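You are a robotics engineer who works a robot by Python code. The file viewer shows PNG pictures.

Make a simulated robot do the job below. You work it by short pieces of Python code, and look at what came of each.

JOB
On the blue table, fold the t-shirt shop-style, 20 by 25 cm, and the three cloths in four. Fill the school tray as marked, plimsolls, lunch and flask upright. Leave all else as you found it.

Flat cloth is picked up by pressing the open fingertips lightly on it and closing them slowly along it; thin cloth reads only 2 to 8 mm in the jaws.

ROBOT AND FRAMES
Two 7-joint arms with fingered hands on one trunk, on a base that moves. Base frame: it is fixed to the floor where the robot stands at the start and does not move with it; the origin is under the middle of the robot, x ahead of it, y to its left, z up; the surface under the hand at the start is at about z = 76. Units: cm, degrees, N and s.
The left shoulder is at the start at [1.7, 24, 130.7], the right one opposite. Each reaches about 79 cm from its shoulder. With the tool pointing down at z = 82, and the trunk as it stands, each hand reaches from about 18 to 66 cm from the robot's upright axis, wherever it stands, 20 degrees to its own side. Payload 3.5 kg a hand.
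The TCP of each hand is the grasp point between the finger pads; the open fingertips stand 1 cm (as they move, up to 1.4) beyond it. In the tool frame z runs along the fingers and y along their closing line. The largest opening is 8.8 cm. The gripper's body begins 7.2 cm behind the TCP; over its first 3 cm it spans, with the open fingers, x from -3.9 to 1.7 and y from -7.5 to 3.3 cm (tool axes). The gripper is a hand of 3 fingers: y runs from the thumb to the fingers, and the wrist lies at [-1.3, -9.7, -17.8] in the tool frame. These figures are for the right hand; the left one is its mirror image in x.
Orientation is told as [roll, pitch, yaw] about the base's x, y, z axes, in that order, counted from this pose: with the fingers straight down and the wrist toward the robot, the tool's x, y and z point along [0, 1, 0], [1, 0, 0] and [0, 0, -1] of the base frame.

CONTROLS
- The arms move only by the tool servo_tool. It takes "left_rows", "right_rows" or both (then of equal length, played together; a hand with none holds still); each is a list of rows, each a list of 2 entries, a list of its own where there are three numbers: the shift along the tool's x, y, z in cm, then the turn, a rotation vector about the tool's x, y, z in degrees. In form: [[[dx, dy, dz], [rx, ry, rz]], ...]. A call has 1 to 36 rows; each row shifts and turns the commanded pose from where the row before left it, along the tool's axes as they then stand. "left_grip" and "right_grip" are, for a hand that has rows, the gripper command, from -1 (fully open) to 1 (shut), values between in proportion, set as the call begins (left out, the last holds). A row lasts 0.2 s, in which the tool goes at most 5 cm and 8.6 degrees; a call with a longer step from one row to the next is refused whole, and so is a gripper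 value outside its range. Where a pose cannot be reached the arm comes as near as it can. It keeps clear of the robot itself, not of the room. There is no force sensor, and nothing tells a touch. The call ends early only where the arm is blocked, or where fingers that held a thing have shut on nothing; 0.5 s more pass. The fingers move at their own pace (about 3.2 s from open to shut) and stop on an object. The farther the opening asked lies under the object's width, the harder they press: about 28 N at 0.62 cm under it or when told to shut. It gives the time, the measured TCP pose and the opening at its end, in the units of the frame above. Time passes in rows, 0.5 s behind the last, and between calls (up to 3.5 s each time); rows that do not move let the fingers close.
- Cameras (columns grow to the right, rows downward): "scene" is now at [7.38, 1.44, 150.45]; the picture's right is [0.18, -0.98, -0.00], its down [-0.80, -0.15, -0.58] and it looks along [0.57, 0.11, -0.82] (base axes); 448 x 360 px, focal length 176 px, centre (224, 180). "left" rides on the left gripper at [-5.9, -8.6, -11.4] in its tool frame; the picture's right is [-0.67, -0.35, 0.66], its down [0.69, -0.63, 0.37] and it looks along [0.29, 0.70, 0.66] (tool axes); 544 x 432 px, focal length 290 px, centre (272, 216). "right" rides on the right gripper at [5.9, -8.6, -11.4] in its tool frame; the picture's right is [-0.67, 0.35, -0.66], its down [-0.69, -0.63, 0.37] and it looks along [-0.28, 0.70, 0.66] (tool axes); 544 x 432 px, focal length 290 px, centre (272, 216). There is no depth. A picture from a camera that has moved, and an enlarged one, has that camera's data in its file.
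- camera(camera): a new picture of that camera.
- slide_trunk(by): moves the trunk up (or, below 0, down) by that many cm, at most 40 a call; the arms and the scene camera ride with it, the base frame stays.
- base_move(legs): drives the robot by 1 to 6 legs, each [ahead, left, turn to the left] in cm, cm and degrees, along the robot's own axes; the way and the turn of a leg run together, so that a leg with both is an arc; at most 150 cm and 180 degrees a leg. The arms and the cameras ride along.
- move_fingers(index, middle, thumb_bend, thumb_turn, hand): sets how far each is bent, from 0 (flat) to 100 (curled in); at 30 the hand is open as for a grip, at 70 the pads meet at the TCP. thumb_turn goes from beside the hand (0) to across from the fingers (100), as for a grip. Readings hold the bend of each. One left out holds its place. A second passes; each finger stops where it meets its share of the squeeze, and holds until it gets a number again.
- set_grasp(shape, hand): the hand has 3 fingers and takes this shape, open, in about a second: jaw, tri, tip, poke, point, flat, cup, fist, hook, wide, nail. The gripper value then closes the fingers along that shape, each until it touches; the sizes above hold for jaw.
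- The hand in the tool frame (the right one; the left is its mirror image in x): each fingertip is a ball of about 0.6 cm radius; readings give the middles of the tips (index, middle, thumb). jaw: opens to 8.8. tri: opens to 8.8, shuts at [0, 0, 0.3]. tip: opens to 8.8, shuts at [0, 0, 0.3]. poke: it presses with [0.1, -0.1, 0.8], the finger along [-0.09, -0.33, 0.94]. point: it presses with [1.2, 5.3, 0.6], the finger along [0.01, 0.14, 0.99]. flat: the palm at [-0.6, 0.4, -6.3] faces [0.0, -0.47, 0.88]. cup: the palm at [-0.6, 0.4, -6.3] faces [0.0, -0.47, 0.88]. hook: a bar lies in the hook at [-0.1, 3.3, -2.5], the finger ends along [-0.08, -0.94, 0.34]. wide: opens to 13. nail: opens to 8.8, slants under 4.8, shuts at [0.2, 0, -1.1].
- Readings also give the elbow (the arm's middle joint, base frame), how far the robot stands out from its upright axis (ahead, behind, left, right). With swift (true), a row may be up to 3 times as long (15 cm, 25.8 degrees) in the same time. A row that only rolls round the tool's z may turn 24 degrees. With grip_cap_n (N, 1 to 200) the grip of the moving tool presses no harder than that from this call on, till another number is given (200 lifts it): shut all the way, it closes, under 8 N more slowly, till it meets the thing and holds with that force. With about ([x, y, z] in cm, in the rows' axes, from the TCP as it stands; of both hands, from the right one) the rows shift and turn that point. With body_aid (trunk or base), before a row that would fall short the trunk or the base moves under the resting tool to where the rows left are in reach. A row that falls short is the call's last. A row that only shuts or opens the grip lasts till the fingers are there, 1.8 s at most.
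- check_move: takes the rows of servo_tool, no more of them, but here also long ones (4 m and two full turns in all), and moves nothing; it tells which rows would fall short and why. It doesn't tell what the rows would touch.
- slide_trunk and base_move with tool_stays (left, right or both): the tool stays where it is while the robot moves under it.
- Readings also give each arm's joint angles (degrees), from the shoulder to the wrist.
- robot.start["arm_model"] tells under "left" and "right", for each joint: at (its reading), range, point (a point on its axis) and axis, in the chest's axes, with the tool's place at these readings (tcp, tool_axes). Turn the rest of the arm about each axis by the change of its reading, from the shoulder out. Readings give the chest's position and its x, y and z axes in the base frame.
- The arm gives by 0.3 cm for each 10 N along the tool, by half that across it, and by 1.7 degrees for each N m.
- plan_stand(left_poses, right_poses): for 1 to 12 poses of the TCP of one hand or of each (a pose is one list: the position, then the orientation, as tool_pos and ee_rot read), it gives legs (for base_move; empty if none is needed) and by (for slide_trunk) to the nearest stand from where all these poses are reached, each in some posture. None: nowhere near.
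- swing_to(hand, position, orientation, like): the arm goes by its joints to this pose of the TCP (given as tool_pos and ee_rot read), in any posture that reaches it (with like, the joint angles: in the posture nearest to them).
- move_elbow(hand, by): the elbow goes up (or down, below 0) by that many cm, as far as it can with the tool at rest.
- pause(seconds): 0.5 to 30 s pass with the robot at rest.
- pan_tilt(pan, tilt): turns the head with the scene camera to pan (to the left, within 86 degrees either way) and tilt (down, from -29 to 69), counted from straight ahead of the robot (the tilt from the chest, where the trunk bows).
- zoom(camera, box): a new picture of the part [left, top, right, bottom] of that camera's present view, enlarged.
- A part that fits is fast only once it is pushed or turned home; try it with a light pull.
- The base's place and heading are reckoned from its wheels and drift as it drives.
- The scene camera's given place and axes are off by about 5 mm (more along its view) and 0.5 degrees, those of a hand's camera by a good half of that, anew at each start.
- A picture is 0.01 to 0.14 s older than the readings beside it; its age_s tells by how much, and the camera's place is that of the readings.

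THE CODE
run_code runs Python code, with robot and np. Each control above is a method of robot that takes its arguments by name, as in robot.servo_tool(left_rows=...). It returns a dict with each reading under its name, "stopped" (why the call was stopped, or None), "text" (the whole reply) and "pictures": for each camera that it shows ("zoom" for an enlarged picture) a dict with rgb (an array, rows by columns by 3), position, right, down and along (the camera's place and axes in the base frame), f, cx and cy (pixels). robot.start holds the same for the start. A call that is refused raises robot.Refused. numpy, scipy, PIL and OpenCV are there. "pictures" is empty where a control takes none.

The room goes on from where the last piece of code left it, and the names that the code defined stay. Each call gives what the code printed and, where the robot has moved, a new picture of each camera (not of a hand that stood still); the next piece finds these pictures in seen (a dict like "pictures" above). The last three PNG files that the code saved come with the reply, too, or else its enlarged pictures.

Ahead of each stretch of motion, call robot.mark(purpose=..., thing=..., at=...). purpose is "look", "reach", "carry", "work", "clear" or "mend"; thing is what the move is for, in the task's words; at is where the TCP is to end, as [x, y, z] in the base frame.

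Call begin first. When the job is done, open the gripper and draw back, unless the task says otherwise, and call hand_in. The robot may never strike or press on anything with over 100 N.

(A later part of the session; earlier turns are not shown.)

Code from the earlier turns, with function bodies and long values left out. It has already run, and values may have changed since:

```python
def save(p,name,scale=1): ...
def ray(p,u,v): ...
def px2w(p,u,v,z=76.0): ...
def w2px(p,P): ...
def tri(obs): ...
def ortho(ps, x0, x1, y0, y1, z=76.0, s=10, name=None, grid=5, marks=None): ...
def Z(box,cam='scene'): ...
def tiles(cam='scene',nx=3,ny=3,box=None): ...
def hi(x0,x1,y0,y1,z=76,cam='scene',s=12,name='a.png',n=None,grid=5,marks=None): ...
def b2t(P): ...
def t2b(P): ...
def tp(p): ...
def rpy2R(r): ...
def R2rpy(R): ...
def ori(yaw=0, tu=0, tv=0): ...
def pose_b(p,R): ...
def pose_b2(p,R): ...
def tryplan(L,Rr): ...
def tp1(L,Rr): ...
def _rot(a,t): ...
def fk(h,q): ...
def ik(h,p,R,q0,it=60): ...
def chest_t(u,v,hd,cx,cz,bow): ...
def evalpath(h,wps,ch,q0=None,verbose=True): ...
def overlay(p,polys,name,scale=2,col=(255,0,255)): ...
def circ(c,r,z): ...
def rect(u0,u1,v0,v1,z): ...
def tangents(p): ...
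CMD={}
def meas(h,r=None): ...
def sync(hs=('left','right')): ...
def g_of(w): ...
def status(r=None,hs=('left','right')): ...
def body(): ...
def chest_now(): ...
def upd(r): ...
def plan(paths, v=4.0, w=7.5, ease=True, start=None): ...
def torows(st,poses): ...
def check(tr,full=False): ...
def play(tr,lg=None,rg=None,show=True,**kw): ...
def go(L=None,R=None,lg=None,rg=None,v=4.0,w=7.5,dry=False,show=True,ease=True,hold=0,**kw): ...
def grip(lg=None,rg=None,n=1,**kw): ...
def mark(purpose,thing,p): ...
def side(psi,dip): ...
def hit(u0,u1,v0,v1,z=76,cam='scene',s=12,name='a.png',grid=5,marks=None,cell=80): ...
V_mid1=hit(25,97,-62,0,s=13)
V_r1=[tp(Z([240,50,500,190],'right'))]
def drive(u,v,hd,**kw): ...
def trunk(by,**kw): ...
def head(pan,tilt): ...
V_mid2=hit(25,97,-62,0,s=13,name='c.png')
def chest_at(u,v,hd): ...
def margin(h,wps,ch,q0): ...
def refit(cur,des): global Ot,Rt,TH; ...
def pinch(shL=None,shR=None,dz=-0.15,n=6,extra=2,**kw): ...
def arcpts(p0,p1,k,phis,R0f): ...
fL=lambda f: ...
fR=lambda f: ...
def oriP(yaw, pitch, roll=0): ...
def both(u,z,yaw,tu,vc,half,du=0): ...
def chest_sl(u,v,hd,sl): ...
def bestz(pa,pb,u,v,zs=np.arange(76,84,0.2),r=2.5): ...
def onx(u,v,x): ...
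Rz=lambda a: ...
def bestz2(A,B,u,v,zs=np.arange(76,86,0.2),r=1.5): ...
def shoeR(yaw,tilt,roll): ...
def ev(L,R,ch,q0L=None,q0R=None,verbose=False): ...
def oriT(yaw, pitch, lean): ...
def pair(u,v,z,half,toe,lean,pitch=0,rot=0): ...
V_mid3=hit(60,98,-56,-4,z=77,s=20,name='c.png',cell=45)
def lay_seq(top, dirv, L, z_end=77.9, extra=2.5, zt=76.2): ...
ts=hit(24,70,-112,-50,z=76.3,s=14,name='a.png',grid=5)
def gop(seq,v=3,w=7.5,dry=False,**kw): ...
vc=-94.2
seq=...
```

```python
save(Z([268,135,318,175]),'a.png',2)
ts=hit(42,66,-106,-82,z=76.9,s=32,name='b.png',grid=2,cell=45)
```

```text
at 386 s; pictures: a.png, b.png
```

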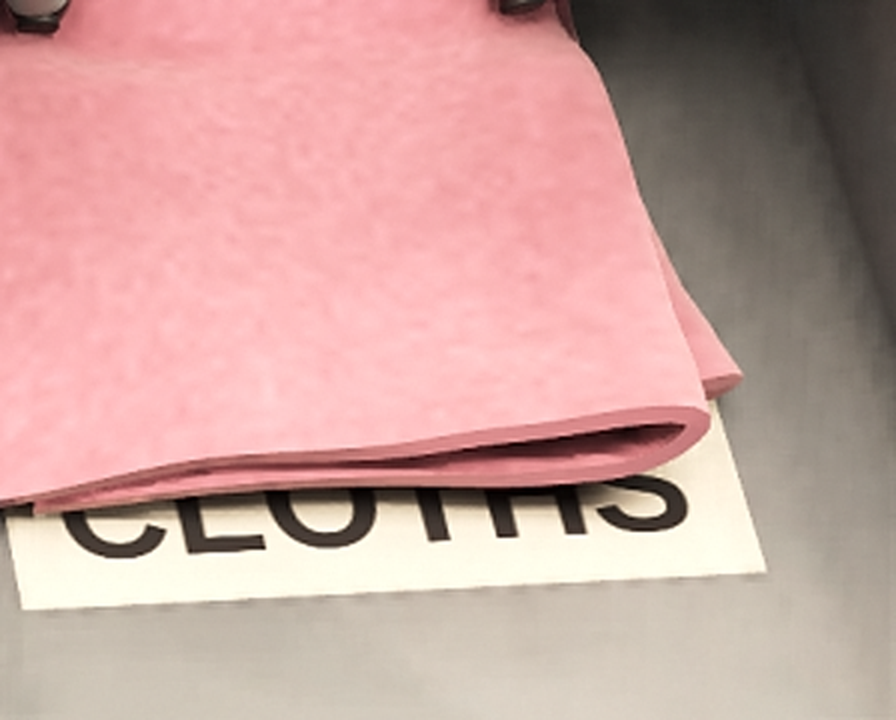

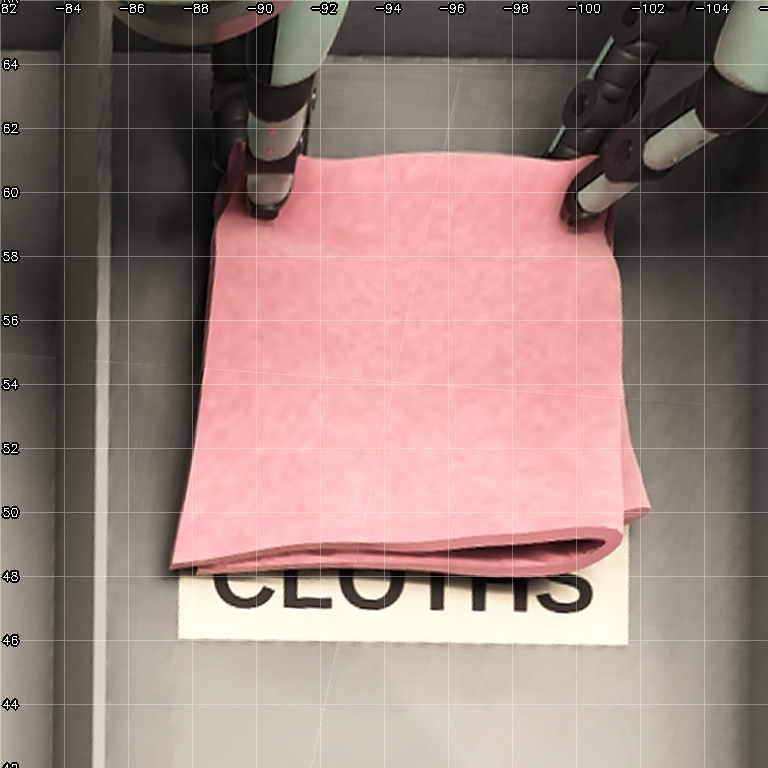

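```python
mark('clear','pink cloth',[55,-92,90])
pl,Rl=CMD['left']; pr,Rr=CMD['right']
tr={'left':[(pl+np.array([0.1,0,0.2])*(i+1),Rl) for i in range(4)],'right':[(pr+np.array([0.1,0,0.2])*(i+1),Rr) for i in range(4)]}
play(tr,lg=g_of(2.6),rg=g_of(2.6))
Lw=[(pl+[0.4,0,5],Rl),([56,-78,90],oriT(-25,0,-8)),([52,-60,92],ori(-45,10))]
Rw=[(pr+[0.4,0,5],Rr),([56,-96,90],oriT(25,0,8)),([50,-87,92],ori(40,10))]
go(L=Lw,R=Rw,v=[3,4,4.5])
ts=hit(42,66,-106,-82,z=76.9,s=32,name='b.png',grid=2,cell=45)
save(robot.camera(camera='scene')['pictures']['scene'],'a.png',2)
for nm,V in (('V_r1',V_r1),('V_mid1',V_mid1),('V_mid2',V_mid2),('V_mid3',V_mid3)):
    q=V[0] if isinstance(V,list) else V
    print(nm,len(V),np.round(q['position'],1))
```

```text
left p [ 59.65 -89.3   79.37] dev [0.05 0.05 0.07] rdev 0.3 w 2.67 q [ 90   7 -81  55  78 -61  98] elb [ 42 -56 105]
    tips [[61.41, -90.13, 78.81], [61.56, -88.78, 78.36], [57.68, -89.15, 79.6]] bend [58.0, 57.0, 57.0, 100.0]
right p [ 59.65 -99.06  79.37] dev [ 0.05 -0.01  0.07] rdev 0.3 w 2.73 q [ 58  63 -56  85  98 -58  43] elb [  28 -117  104]
    tips [[61.35, -98.39, 78.85], [61.57, -99.59, 78.45], [57.67, -99.2, 79.63]] bend [58.0, 57.0, 57.0, 100.0]
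left p [ 51.99 -59.86  92.02] dev [-0.01  0.14  0.02] rdev 0.1 w 2.65 q [ 90  75 -84 132  62 -56  69] elb [ 35 -25 116]
    tips [[53.0, -61.6, 91.82], [54.02, -60.49, 92.0], [50.65, -58.45, 91.59]] bend [58.0, 58.0, 57.0, 100.0]
right p [ 50.01 -86.84  92.13] dev [0.01 0.16 0.13] rdev 0.1 w 2.7 q [ 62  72 -51 131  73 -66  51] elb [  26 -119  108]
    tips [[51.18, -85.35, 92.03], [52.04, -86.32, 92.2], [48.53, -88.11, 91.7]] bend [58.0, 58.0, 57.0, 100.0]
V_r1 1 [45.1  0.6 96.8]
V_mid1 7 [  5.5  -5.6 151. ]
V_mid2 10 [ 18.1 -37.3 130.1]
V_mid3 7 [ 15.8 -25.9 128.9]
at 392 s; pictures: scene, right, left, b.png, a.png
```

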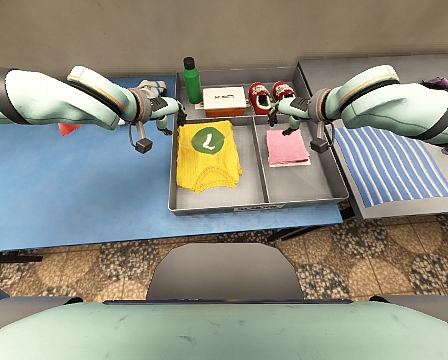

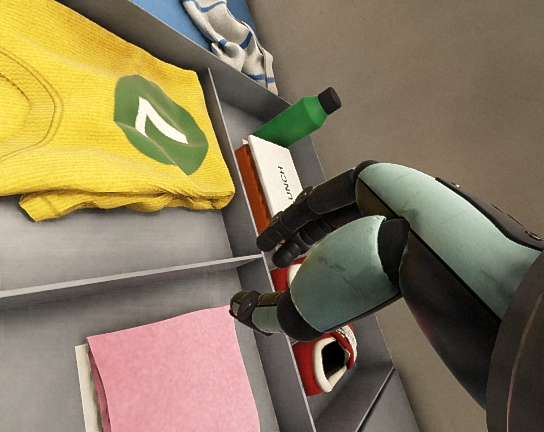

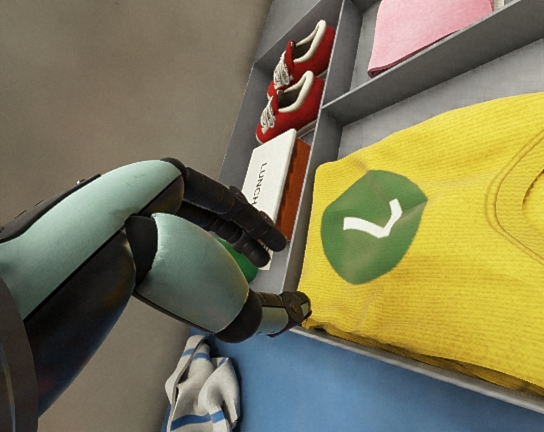

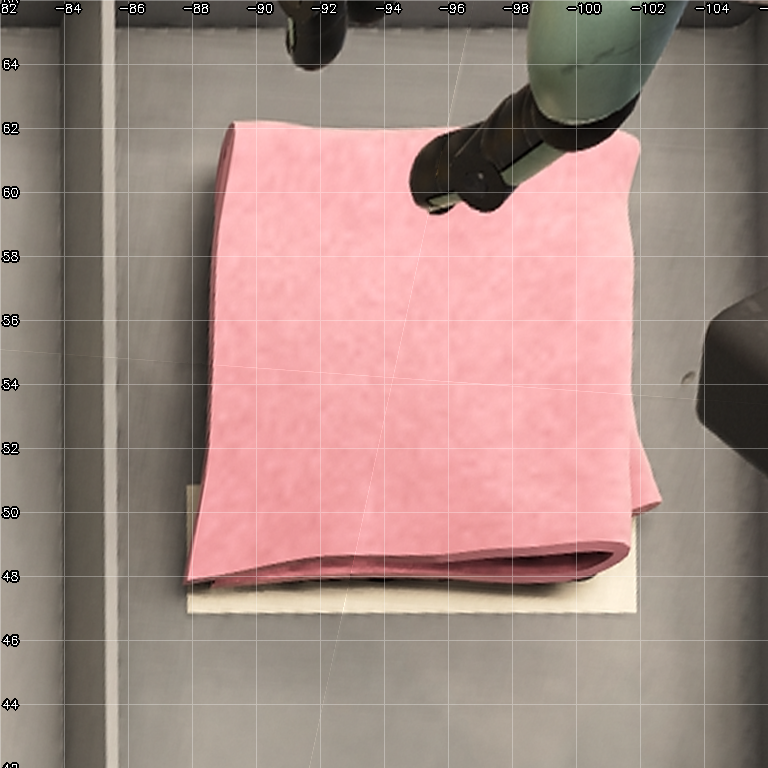

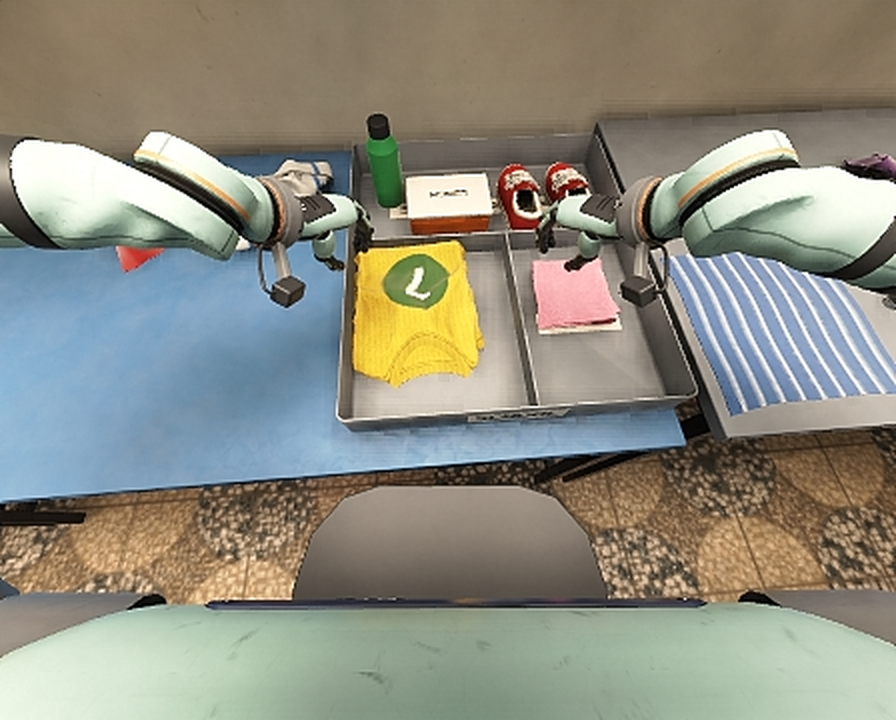

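```python
mark('reach','striped cloth',[52,-52,92])
drive(4.0,-35,0)
status()
V_s=hit(60,98,-58,-4,z=77,s=20,name='a.png',cell=45)
save(robot.camera(camera='scene')['pictures']['scene'],'b.png',2)
hit(22,45,-62,0,z=76,s=12,name='c.png');
```

```text
base(t) [  4.2 -33.9] hd 0.3 chest [  7.2 -33.7 111.3] bow 10.6 trunk [-19.2, 26.2] out [52.0, 25.0, 53.0, 55.0] head [-0.1, 54.9] t 393.9
left p [ 51.73 -20.66  92.06] dev [0. 0. 0.] rdev 0.0 w 2.65 q [ 90  75 -84 132  62 -56  69] elb [ 33  13 116]
    tips [[52.86, -22.33, 91.86], [53.79, -21.15, 92.04], [50.29, -19.36, 91.63]] bend [58.0, 58.0, 57.0, 100.0]
right p [ 51.73 -47.71  92.1 ] dev [0. 0. 0.] rdev 0.0 w 2.7 q [ 62  72 -51 131  73 -66  51] elb [ 30 -82 108]
    tips [[52.79, -46.14, 92.0], [53.72, -47.05, 92.18], [50.35, -49.08, 91.66]] bend [58.0, 58.0, 57.0, 100.0]
at 394 s; pictures: scene, right, left, a.png, b.png, c.png
```

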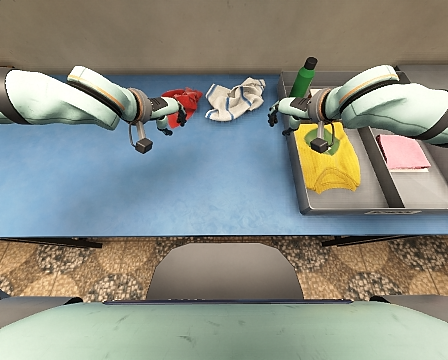

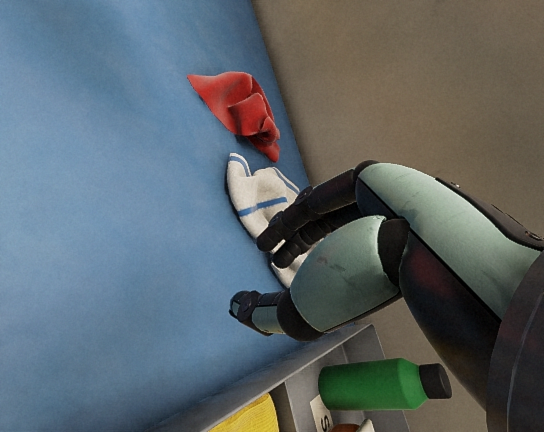

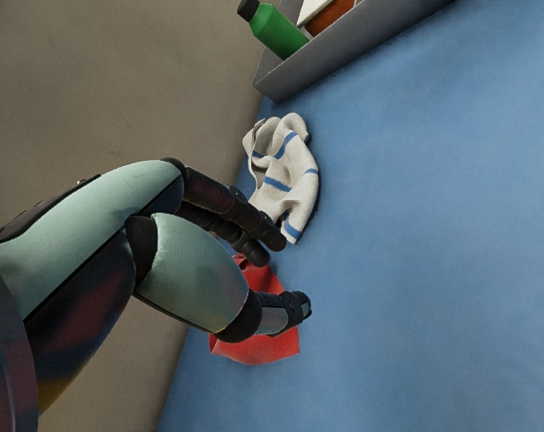

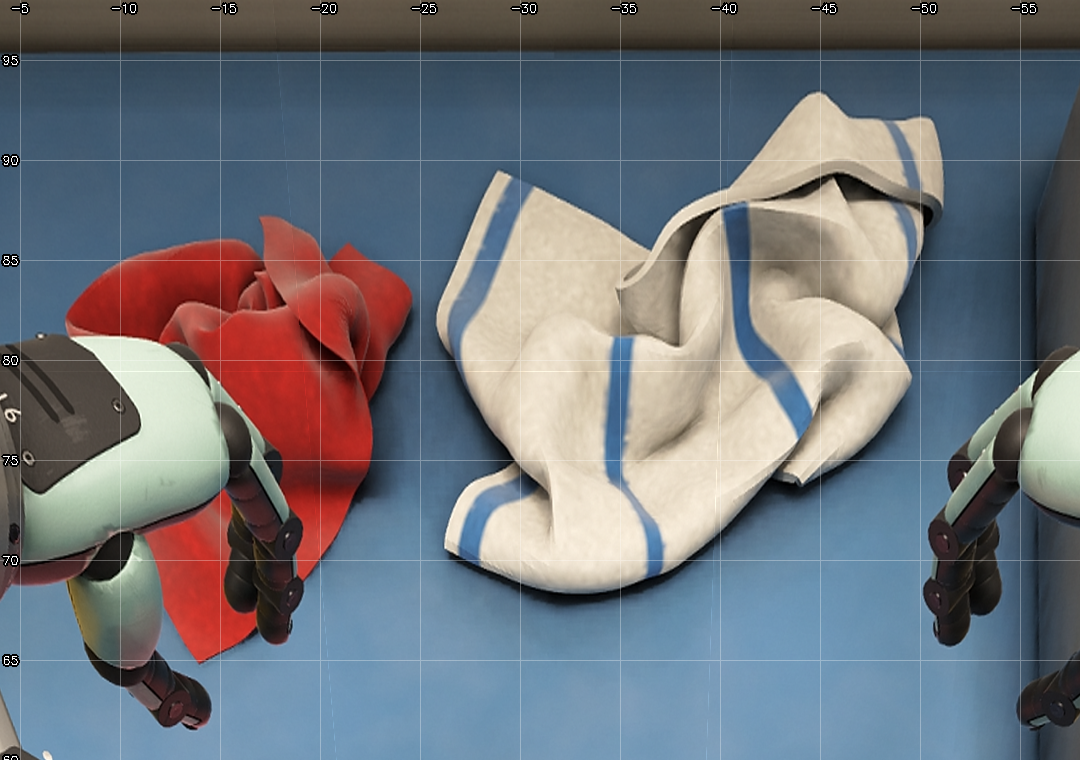

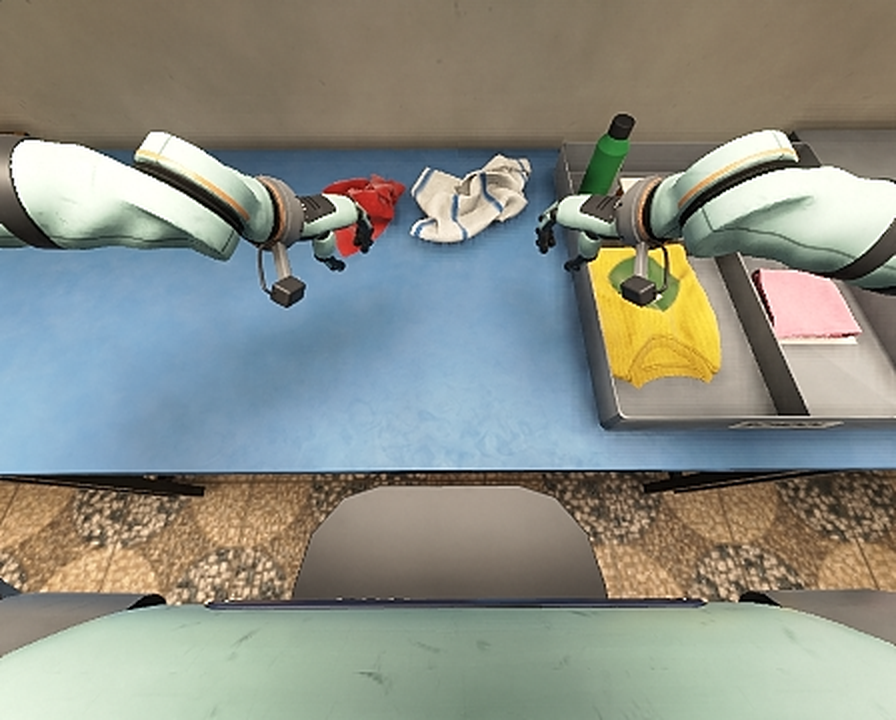

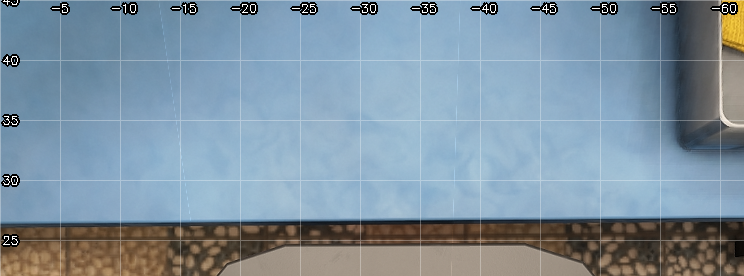

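```python
save(Z([200,70,270,126]),'a.png',2)
save(Z([230,100,340,260],'left'),'b.png',1.6)
save(Z([232,88,268,117]),'c.png',2)
```

```text
at 394 s; pictures: a.png, b.png, c.png
```

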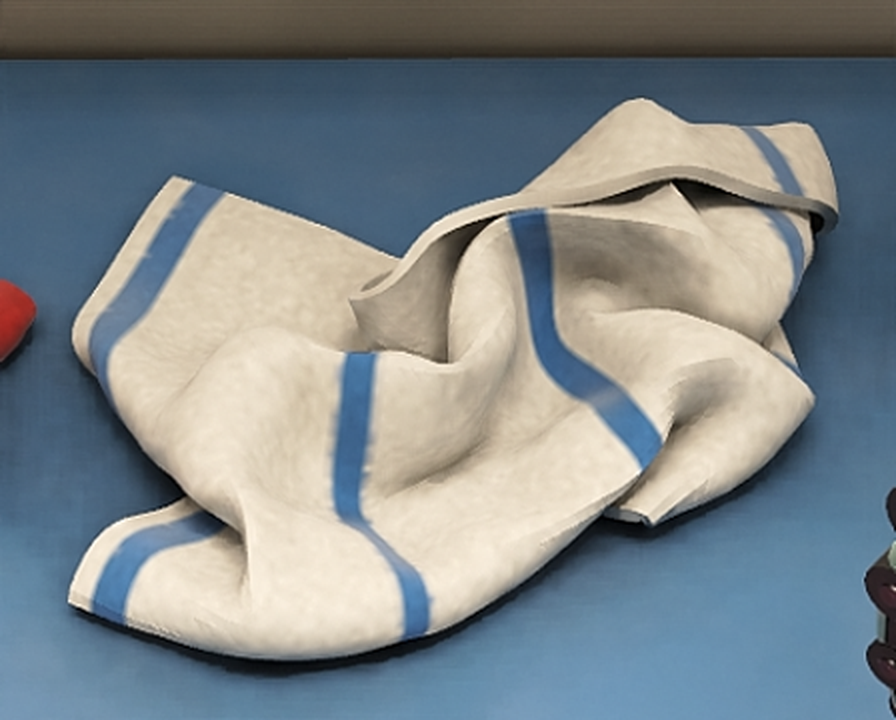

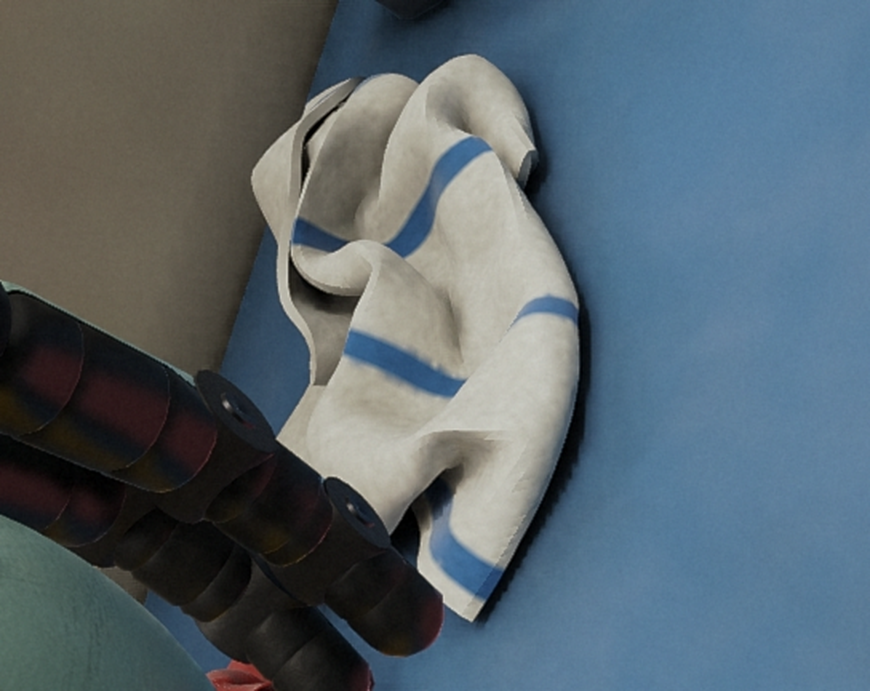

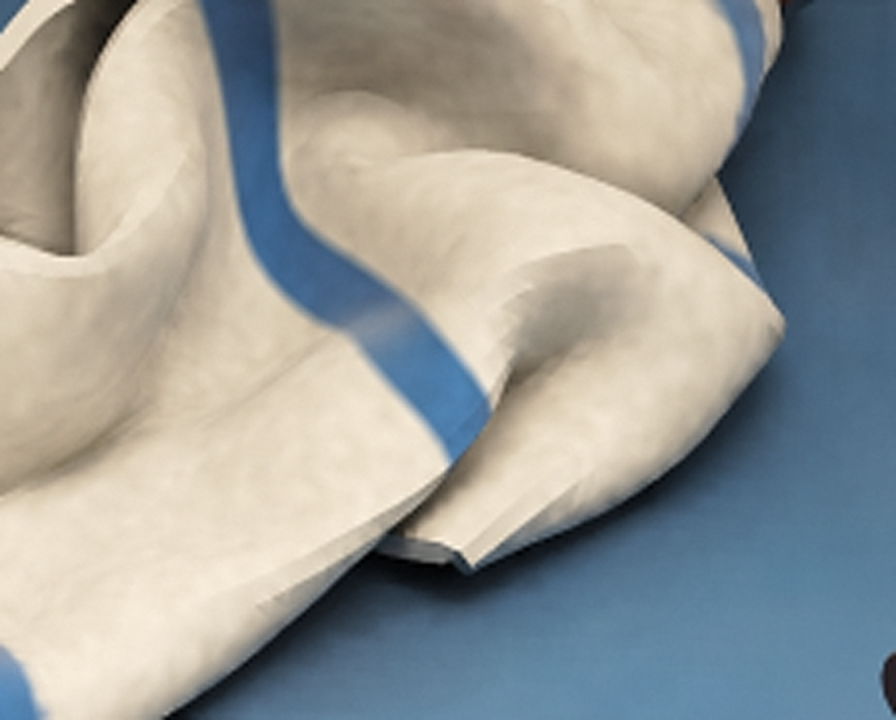

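```python
zs=tp(Z([200,70,270,126])); zl=tp(Z([230,100,340,260],'left')); zr=tp(Z([200,130,320,226],'right'))
print(zs['rgb'].shape,zl['rgb'].shape,zr['rgb'].shape)
save(zr,'a.png',1.6)
print('A',tri([(zs,68/2,600/2),(zl,474/1.6,620/1.6)]))
print('stripe2 near',tri([(zs,415/2,638/2),(zl,577/1.6,313/1.6)]))
print('B',px2w(zs,174/2,176/2,76.5))
qLn=[90,75,-84,132,62,-56,69]; qRn=[62,72,-51,131,73,-66,51]
ch=chest_now()
for yaw in (-50,-30,-15,0):
    for pt in (0,15,25):
        print(yaw,pt,ev(None,[([71.8,-27.5,77.5],oriP(yaw,pt))],ch,None,qRn))
```

```text
(360, 448, 3) (432, 544, 3) (432, 544, 3)
A (array([ 71.26331657, -26.17658677,  76.27471542]), [0.13203555783535117, 0.132035557835346])
stripe2 near (array([ 69.36374905, -36.72438306,  76.78674838]), [0.04976731235214357, 0.04976731235213702])
B [ 90.16870176 -28.88399511  76.5       ]
-50 0 [('r', [5.3])]
-50 15 [('r', [5.8])]
-50 25 [('r', [8.4])]
-30 0 [('r', [2.9])]
-30 15 [('r', [2.0])]
-30 25 [('r', [2.2])]
-15 0 [('r', [1.1])]
-15 15 [('r', [0.0])]
-15 25 [('r', [0.0])]
0 0 [('r', [0.0])]
0 15 [('r', [0.0])]
0 25 [('r', [0.0])]
at 394 s; pictures: a.png
```

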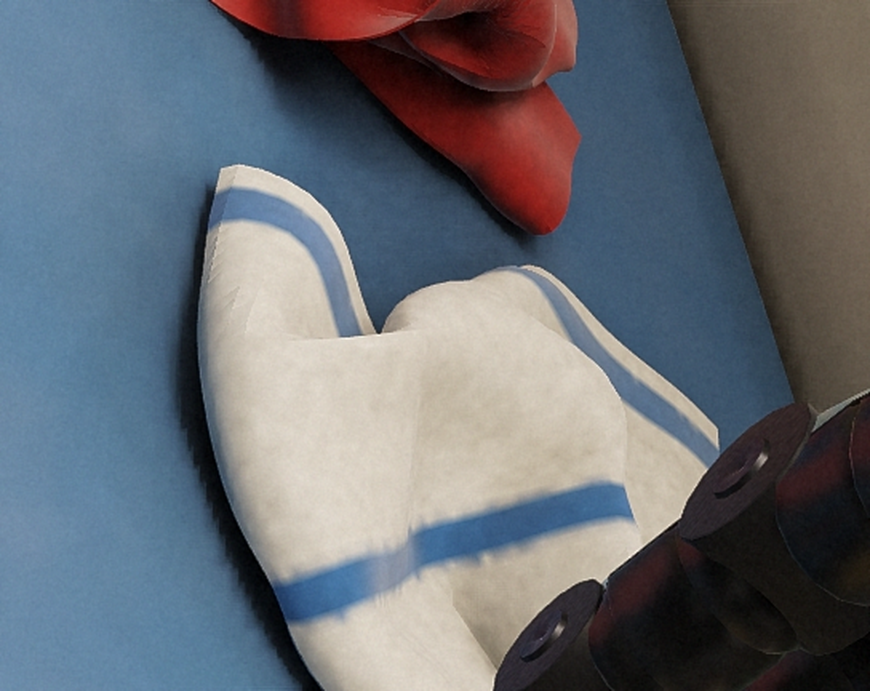

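```python
RA=oriP(-15,8)
A0=np.array([71.8,-28.2,77.3])
Rw=[([62,-37,89],oriP(10,10)),(A0+[-0.8,0,4.2],RA)]
Lw=[([53,-11,92],ori(-55,10)),([54,-6,90],ori(-65,10))]
go(L=Lw,R=Rw,dry=True)
mark('reach','striped cloth',A0)
go(L=Lw,R=Rw,rg=g_of(3.0),lg=g_of(3.0))
pR=tp(robot.camera(camera='right')['pictures']['right'])
save(pR,'a.png',1.5)
ortho(pR,64,82,-40,-20,z=76.6,s=36,name='b.png',grid=1);
save(Z([170,120,400,300],'left'),'c.png',1.5)
```

```text
10 rows: every row is in reach
left fingertips at the last pose, as now bent (base frame): [[53.6, 3.2, 89.6], [54.7, 4.1, 89.8], [51.7, 6.7, 89.6]]
right fingertips at the last pose, as now bent (base frame): [[76.0, -12.8, 81.4], [76.0, -14.2, 81.4], [72.1, -13.1, 81.0]]
left p [53.94 -5.78 89.94] dev [-0.06  0.22 -0.06] rdev 0.1 w 2.86 q [ 82  92 -85 113 125 -35 -37] elb [ 25  18 117]
    tips [[54.43, -7.9, 89.64], [55.66, -7.32, 89.82], [53.09, -3.91, 89.52]] bend [56.0, 56.0, 57.0, 100.0]
right p [ 71.01 -28.07  81.42] dev [ 0.01  0.13 -0.08] rdev 0.2 w 3.02 q [ 83   3 -62  44  45 -86 104] elb [ 40 -48 102]
    tips [[73.2, -28.21, 81.44], [72.84, -29.5, 81.41], [68.99, -27.59, 80.88]] bend [56.0, 56.0, 57.0, 100.0]
at 397 s; pictures: scene, right, left, a.png, b.png, c.png
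```

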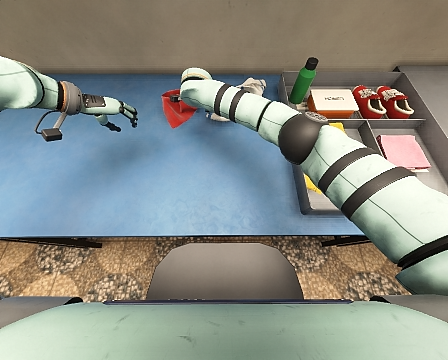

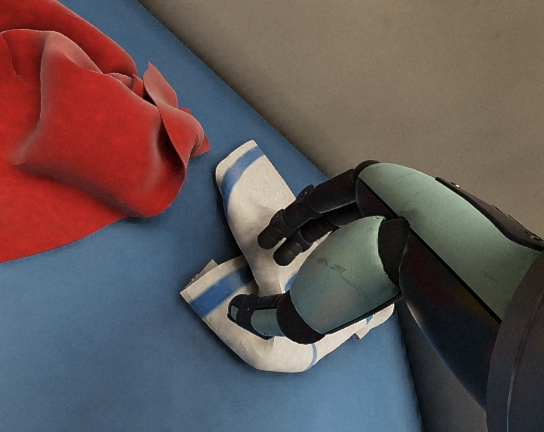

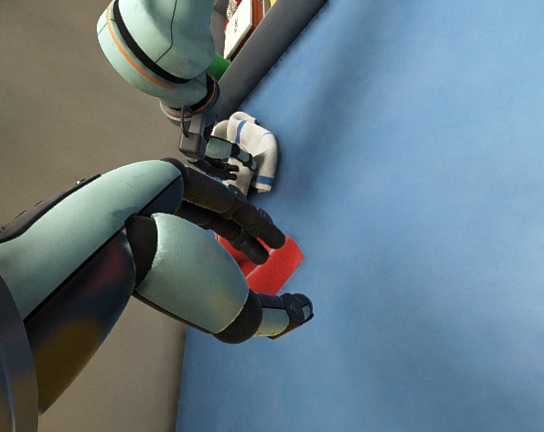

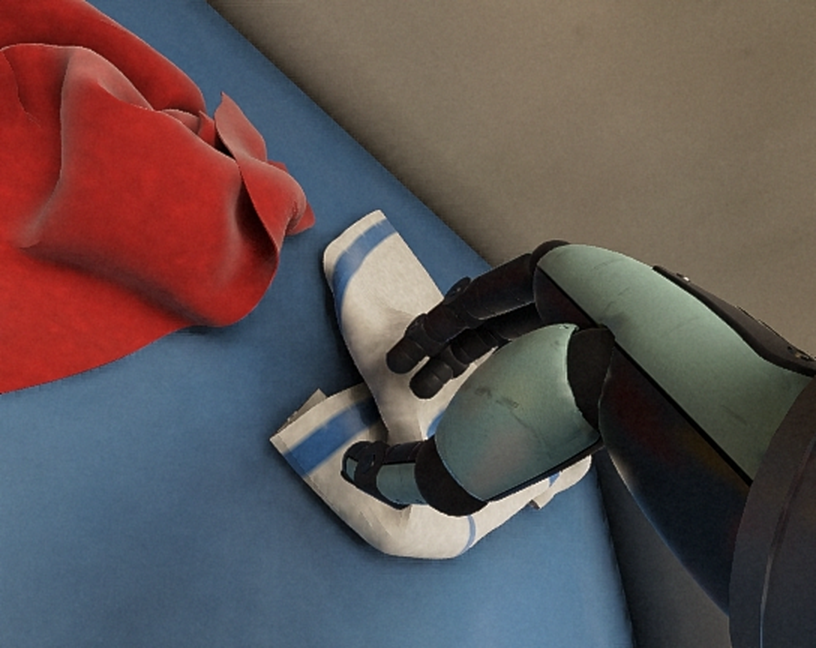

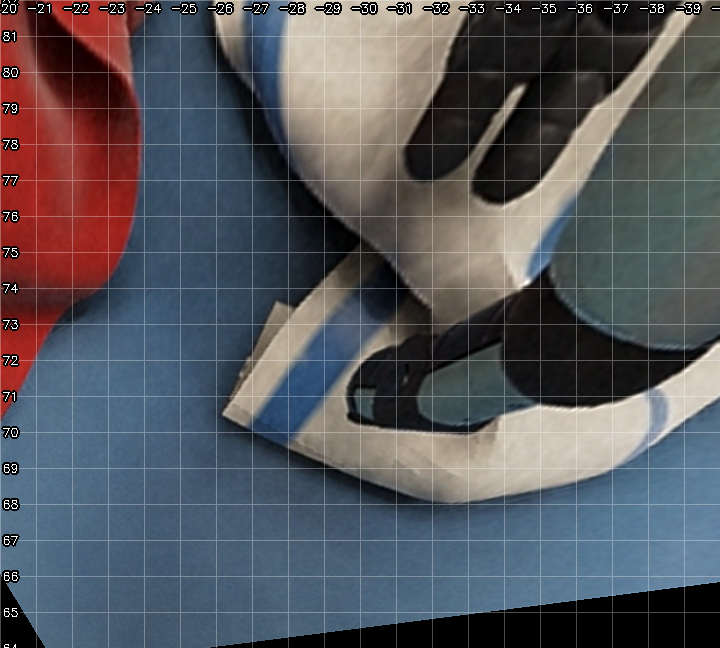

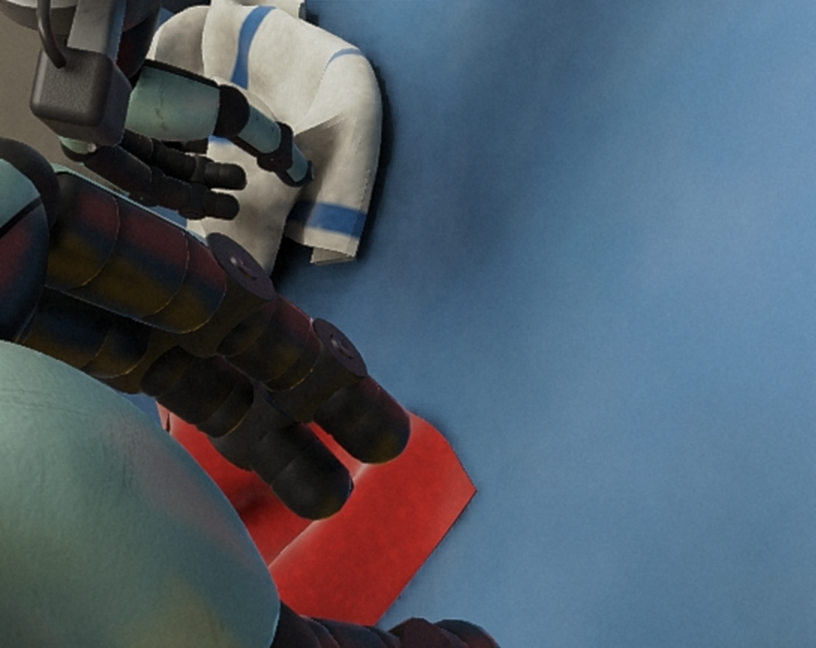

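```python
zr=tp(Z([165,230,285,326],'right')); save(zr,'a.png',1.6)
zl=tp(Z([225,150,300,210],'left')); save(zl,'b.png',1.6)
print(np.round(zr['position'],1),np.round(zl['position'],1))
```

```text
[ 62.8 -19.7  91.5] [43.1 -0.5 99.7]
at 397 s; pictures: a.png, b.png
```

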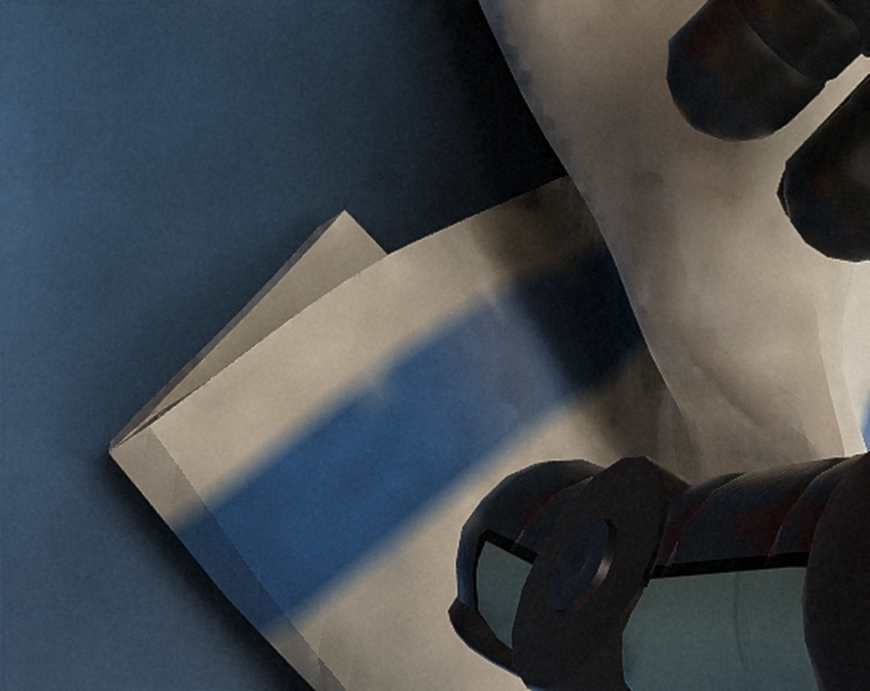

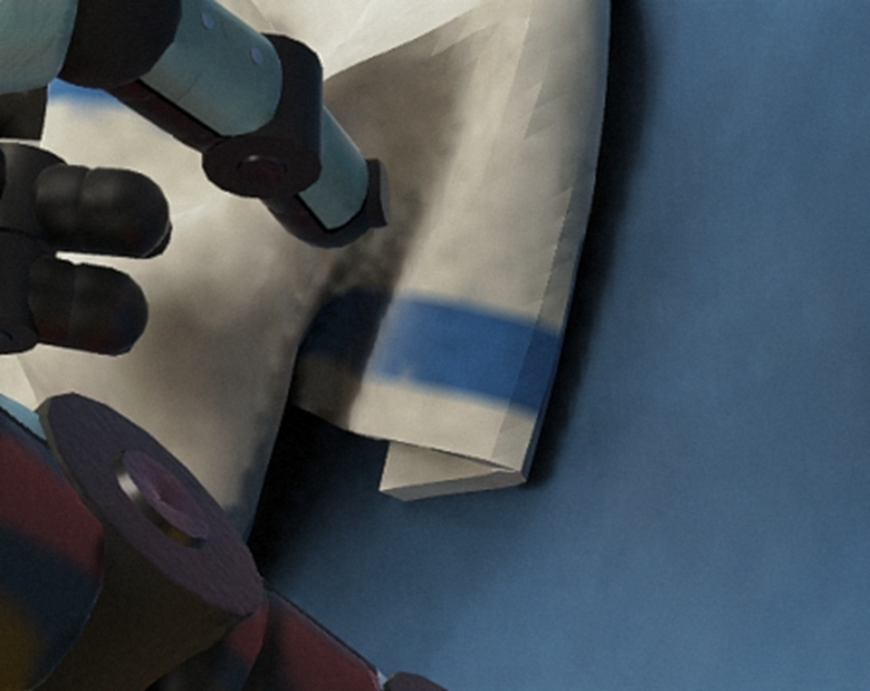

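```python
RA=oriP(-15,14)
A1=np.array([71.0,-28.6,77.45])
go(R=[(A1,RA)],v=2.0)
r=pinch(None,-1.0)
save(robot.camera(camera='right')['pictures']['right'],'a.png',1.5)
```

```text
right p [ 70.98 -28.47  77.52] dev [-0.02  0.13  0.07] rdev 0.4 w 3.05 q [ 79   0 -68  40  35 -80 109] elb [ 39 -47 100]
    tips [[73.15, -28.6, 77.76], [72.8, -29.89, 77.74], [69.01, -28.02, 76.81]] bend [56.0, 56.0, 56.0, 100.0]
right p [ 70.09 -28.34  77.5 ] dev [0.06 0.   0.2 ] rdev 0.5 w 0.0 q [ 79   2 -69  45  37 -83 112] elb [ 39 -48 100]
    tips [[70.71, -27.89, 77.17], [70.01, -29.28, 77.2], [69.32, -27.93, 77.03]] bend [68.0, 71.0, 70.0, 100.0]
at 400 s; pictures: scene, right, a.png
```

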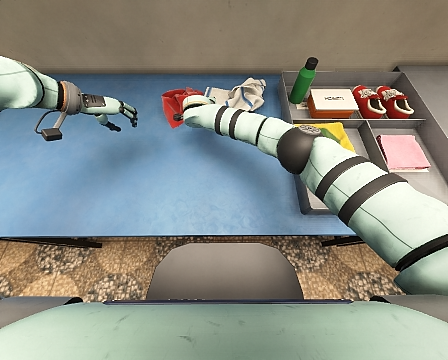

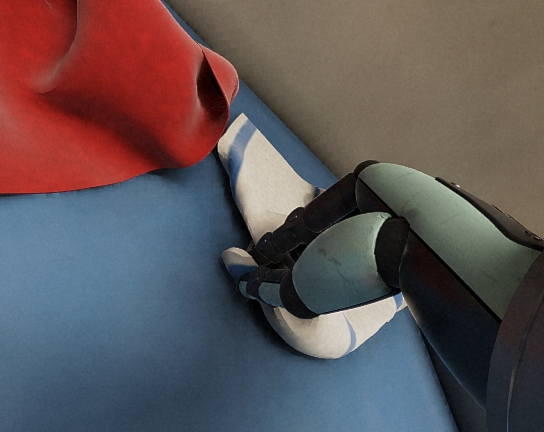

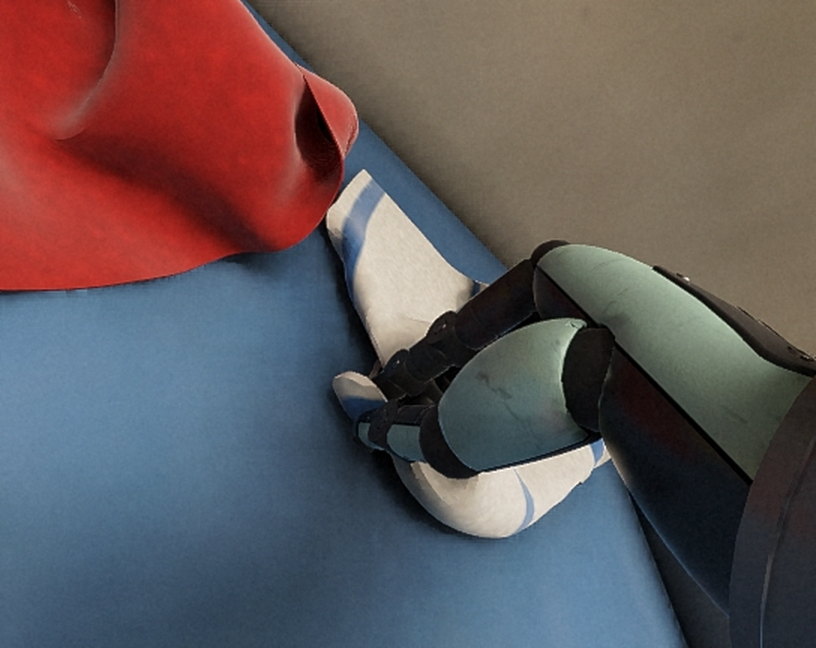

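```python
mark('work','striped cloth',[42,-38,86])
p0=CMD['right'][0].copy()
Rw=[(p0+[-2,0,4],oriP(-12,15)),([57,-31,88],oriP(10,20)),([42,-37,86],oriP(40,15))]
go(R=Rw,dry=True); go(R=Rw,v=3)
save(robot.camera(camera='right')['pictures']['right'],'a.png',1.5)
V_s2=hit(36,92,-58,-8,z=76.6,s=16,name='b.png',cell=60)
save(robot.camera(camera='left')['pictures']['left'],'c.png',1.5)
```

```text
10 rows: every row is in reach
right fingertips at the last pose, as now bent (base frame): [[47.4, -27.1, 85.6], [48.4, -28.2, 85.7], [46.9, -28.3, 85.4]]
right p [ 42.07 -36.88  85.95] dev [ 0.07  0.12 -0.05] rdev 0.2 w 0.0 q [ 62  54 -72 143  38 -81  92] elb [ 34 -76 101]
    tips [[42.2, -36.07, 85.72], [42.57, -37.55, 85.7], [41.27, -37.08, 85.49]] bend [67.0, 72.0, 70.0, 100.0]
at 404 s; pictures: scene, right, a.png, b.png, c.png
```

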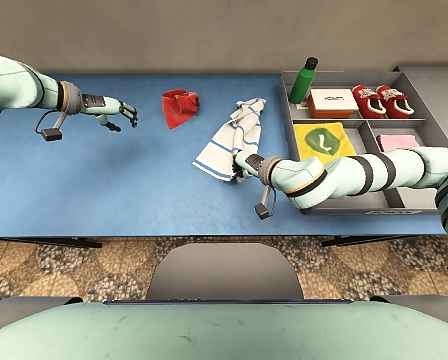

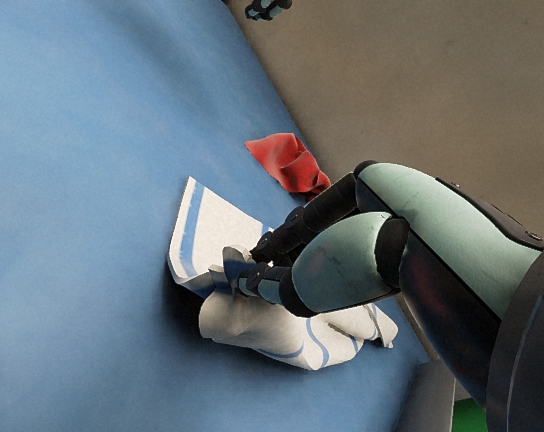

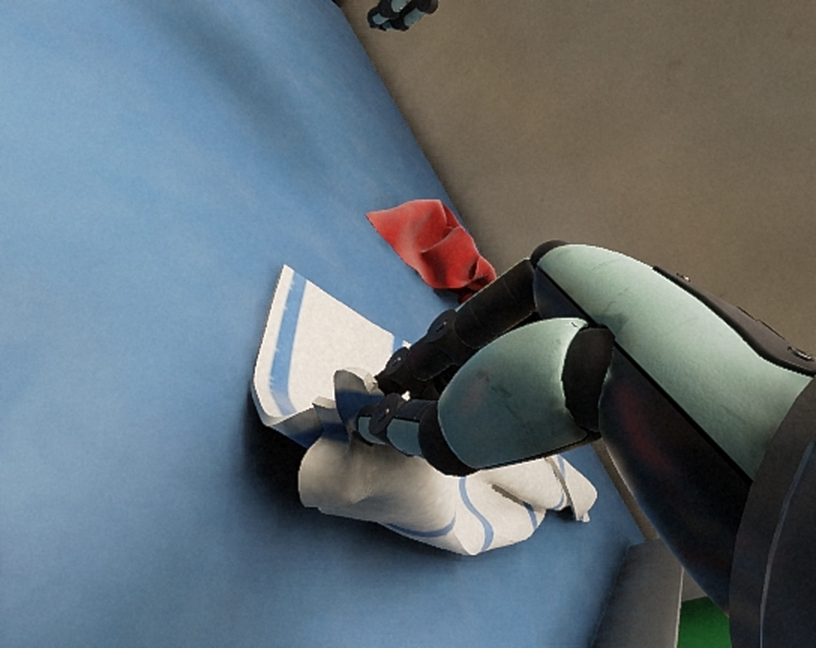

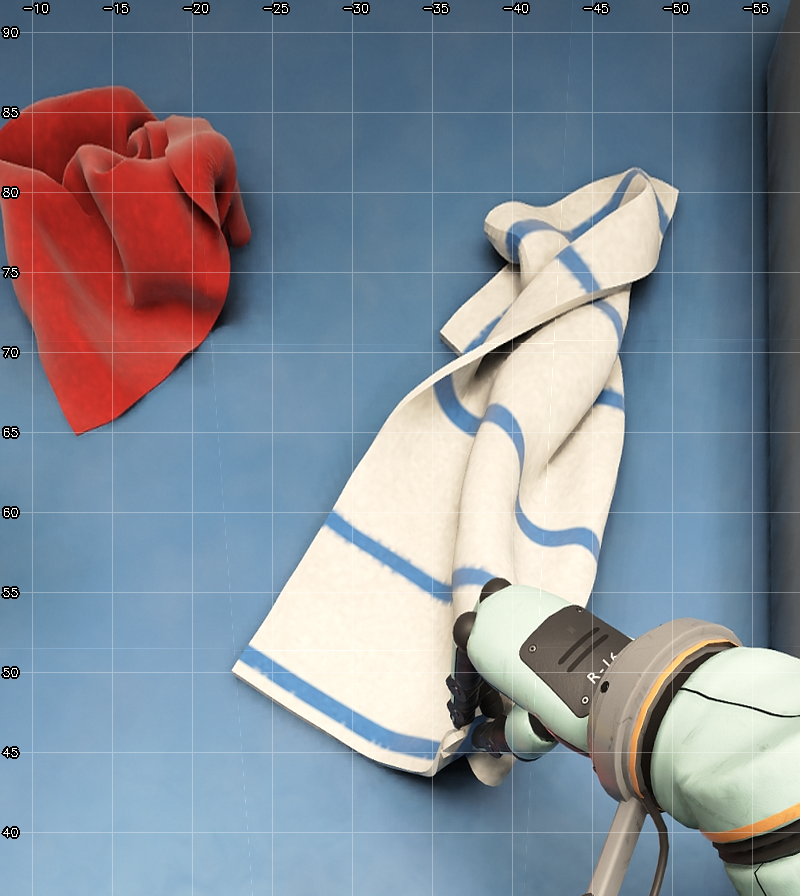

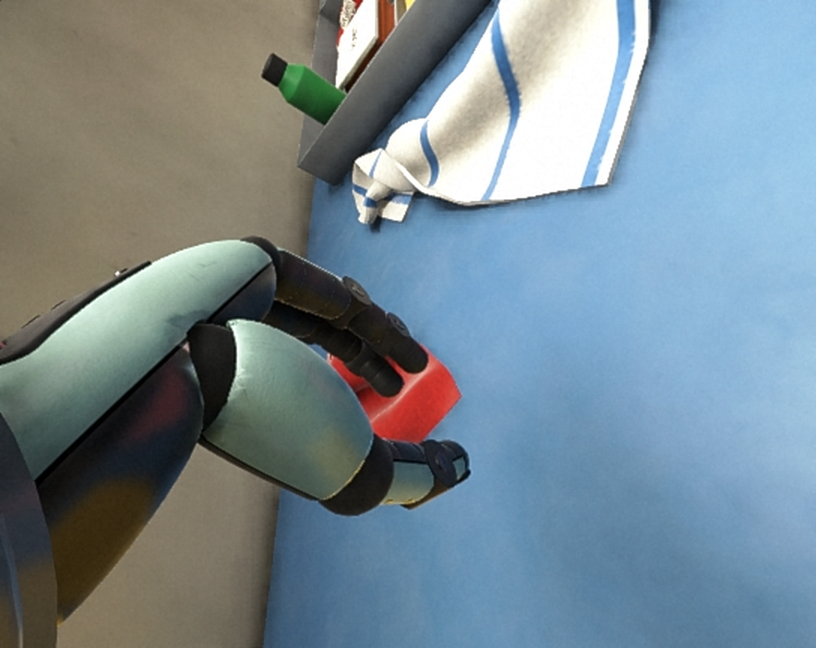

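```python
B=np.array([49.8,-22.5,76.5]); dB=np.array([np.cos(np.radians(-72)),np.sin(np.radians(-72)),0])
RB=oriP(-72,0); B0=B+dB*2.9; B0[2]=77.1
Lw=[([52,-16,86],oriP(-70,4)),(B0+[0,0.5,3.5],RB)]
go(L=Lw,dry=True)
mark('reach','striped cloth',B0)
go(L=Lw,v=3.5,lg=g_of(3.0))
pL=tp(robot.camera(camera='left')['pictures']['left']); save(pL,'a.png',1.5)
save(Z([165,210,315,330],'right'),'b.png',1.5)
ortho(pL,40,58,-38,-18,z=76.5,s=36,name='c.png',grid=1);
```

```text
7 rows: every row is in reach
left fingertips at the last pose, as now bent (base frame): [[54.1, -16.1, 80.2], [55.3, -15.4, 80.2], [52.4, -12.2, 80.4]]
left p [ 50.68 -24.64  80.55] dev [-0.02  0.11 -0.05] rdev 0.4 w 2.86 q [  92   59 -102  110   92  -26    4] elb [ 38   7 113]
    tips [[50.84, -26.8, 80.18], [52.15, -26.38, 80.14], [50.01, -22.68, 80.28]] bend [56.0, 56.0, 57.0, 100.0]
at 406 s; pictures: scene, left, a.png, b.png, c.png
```

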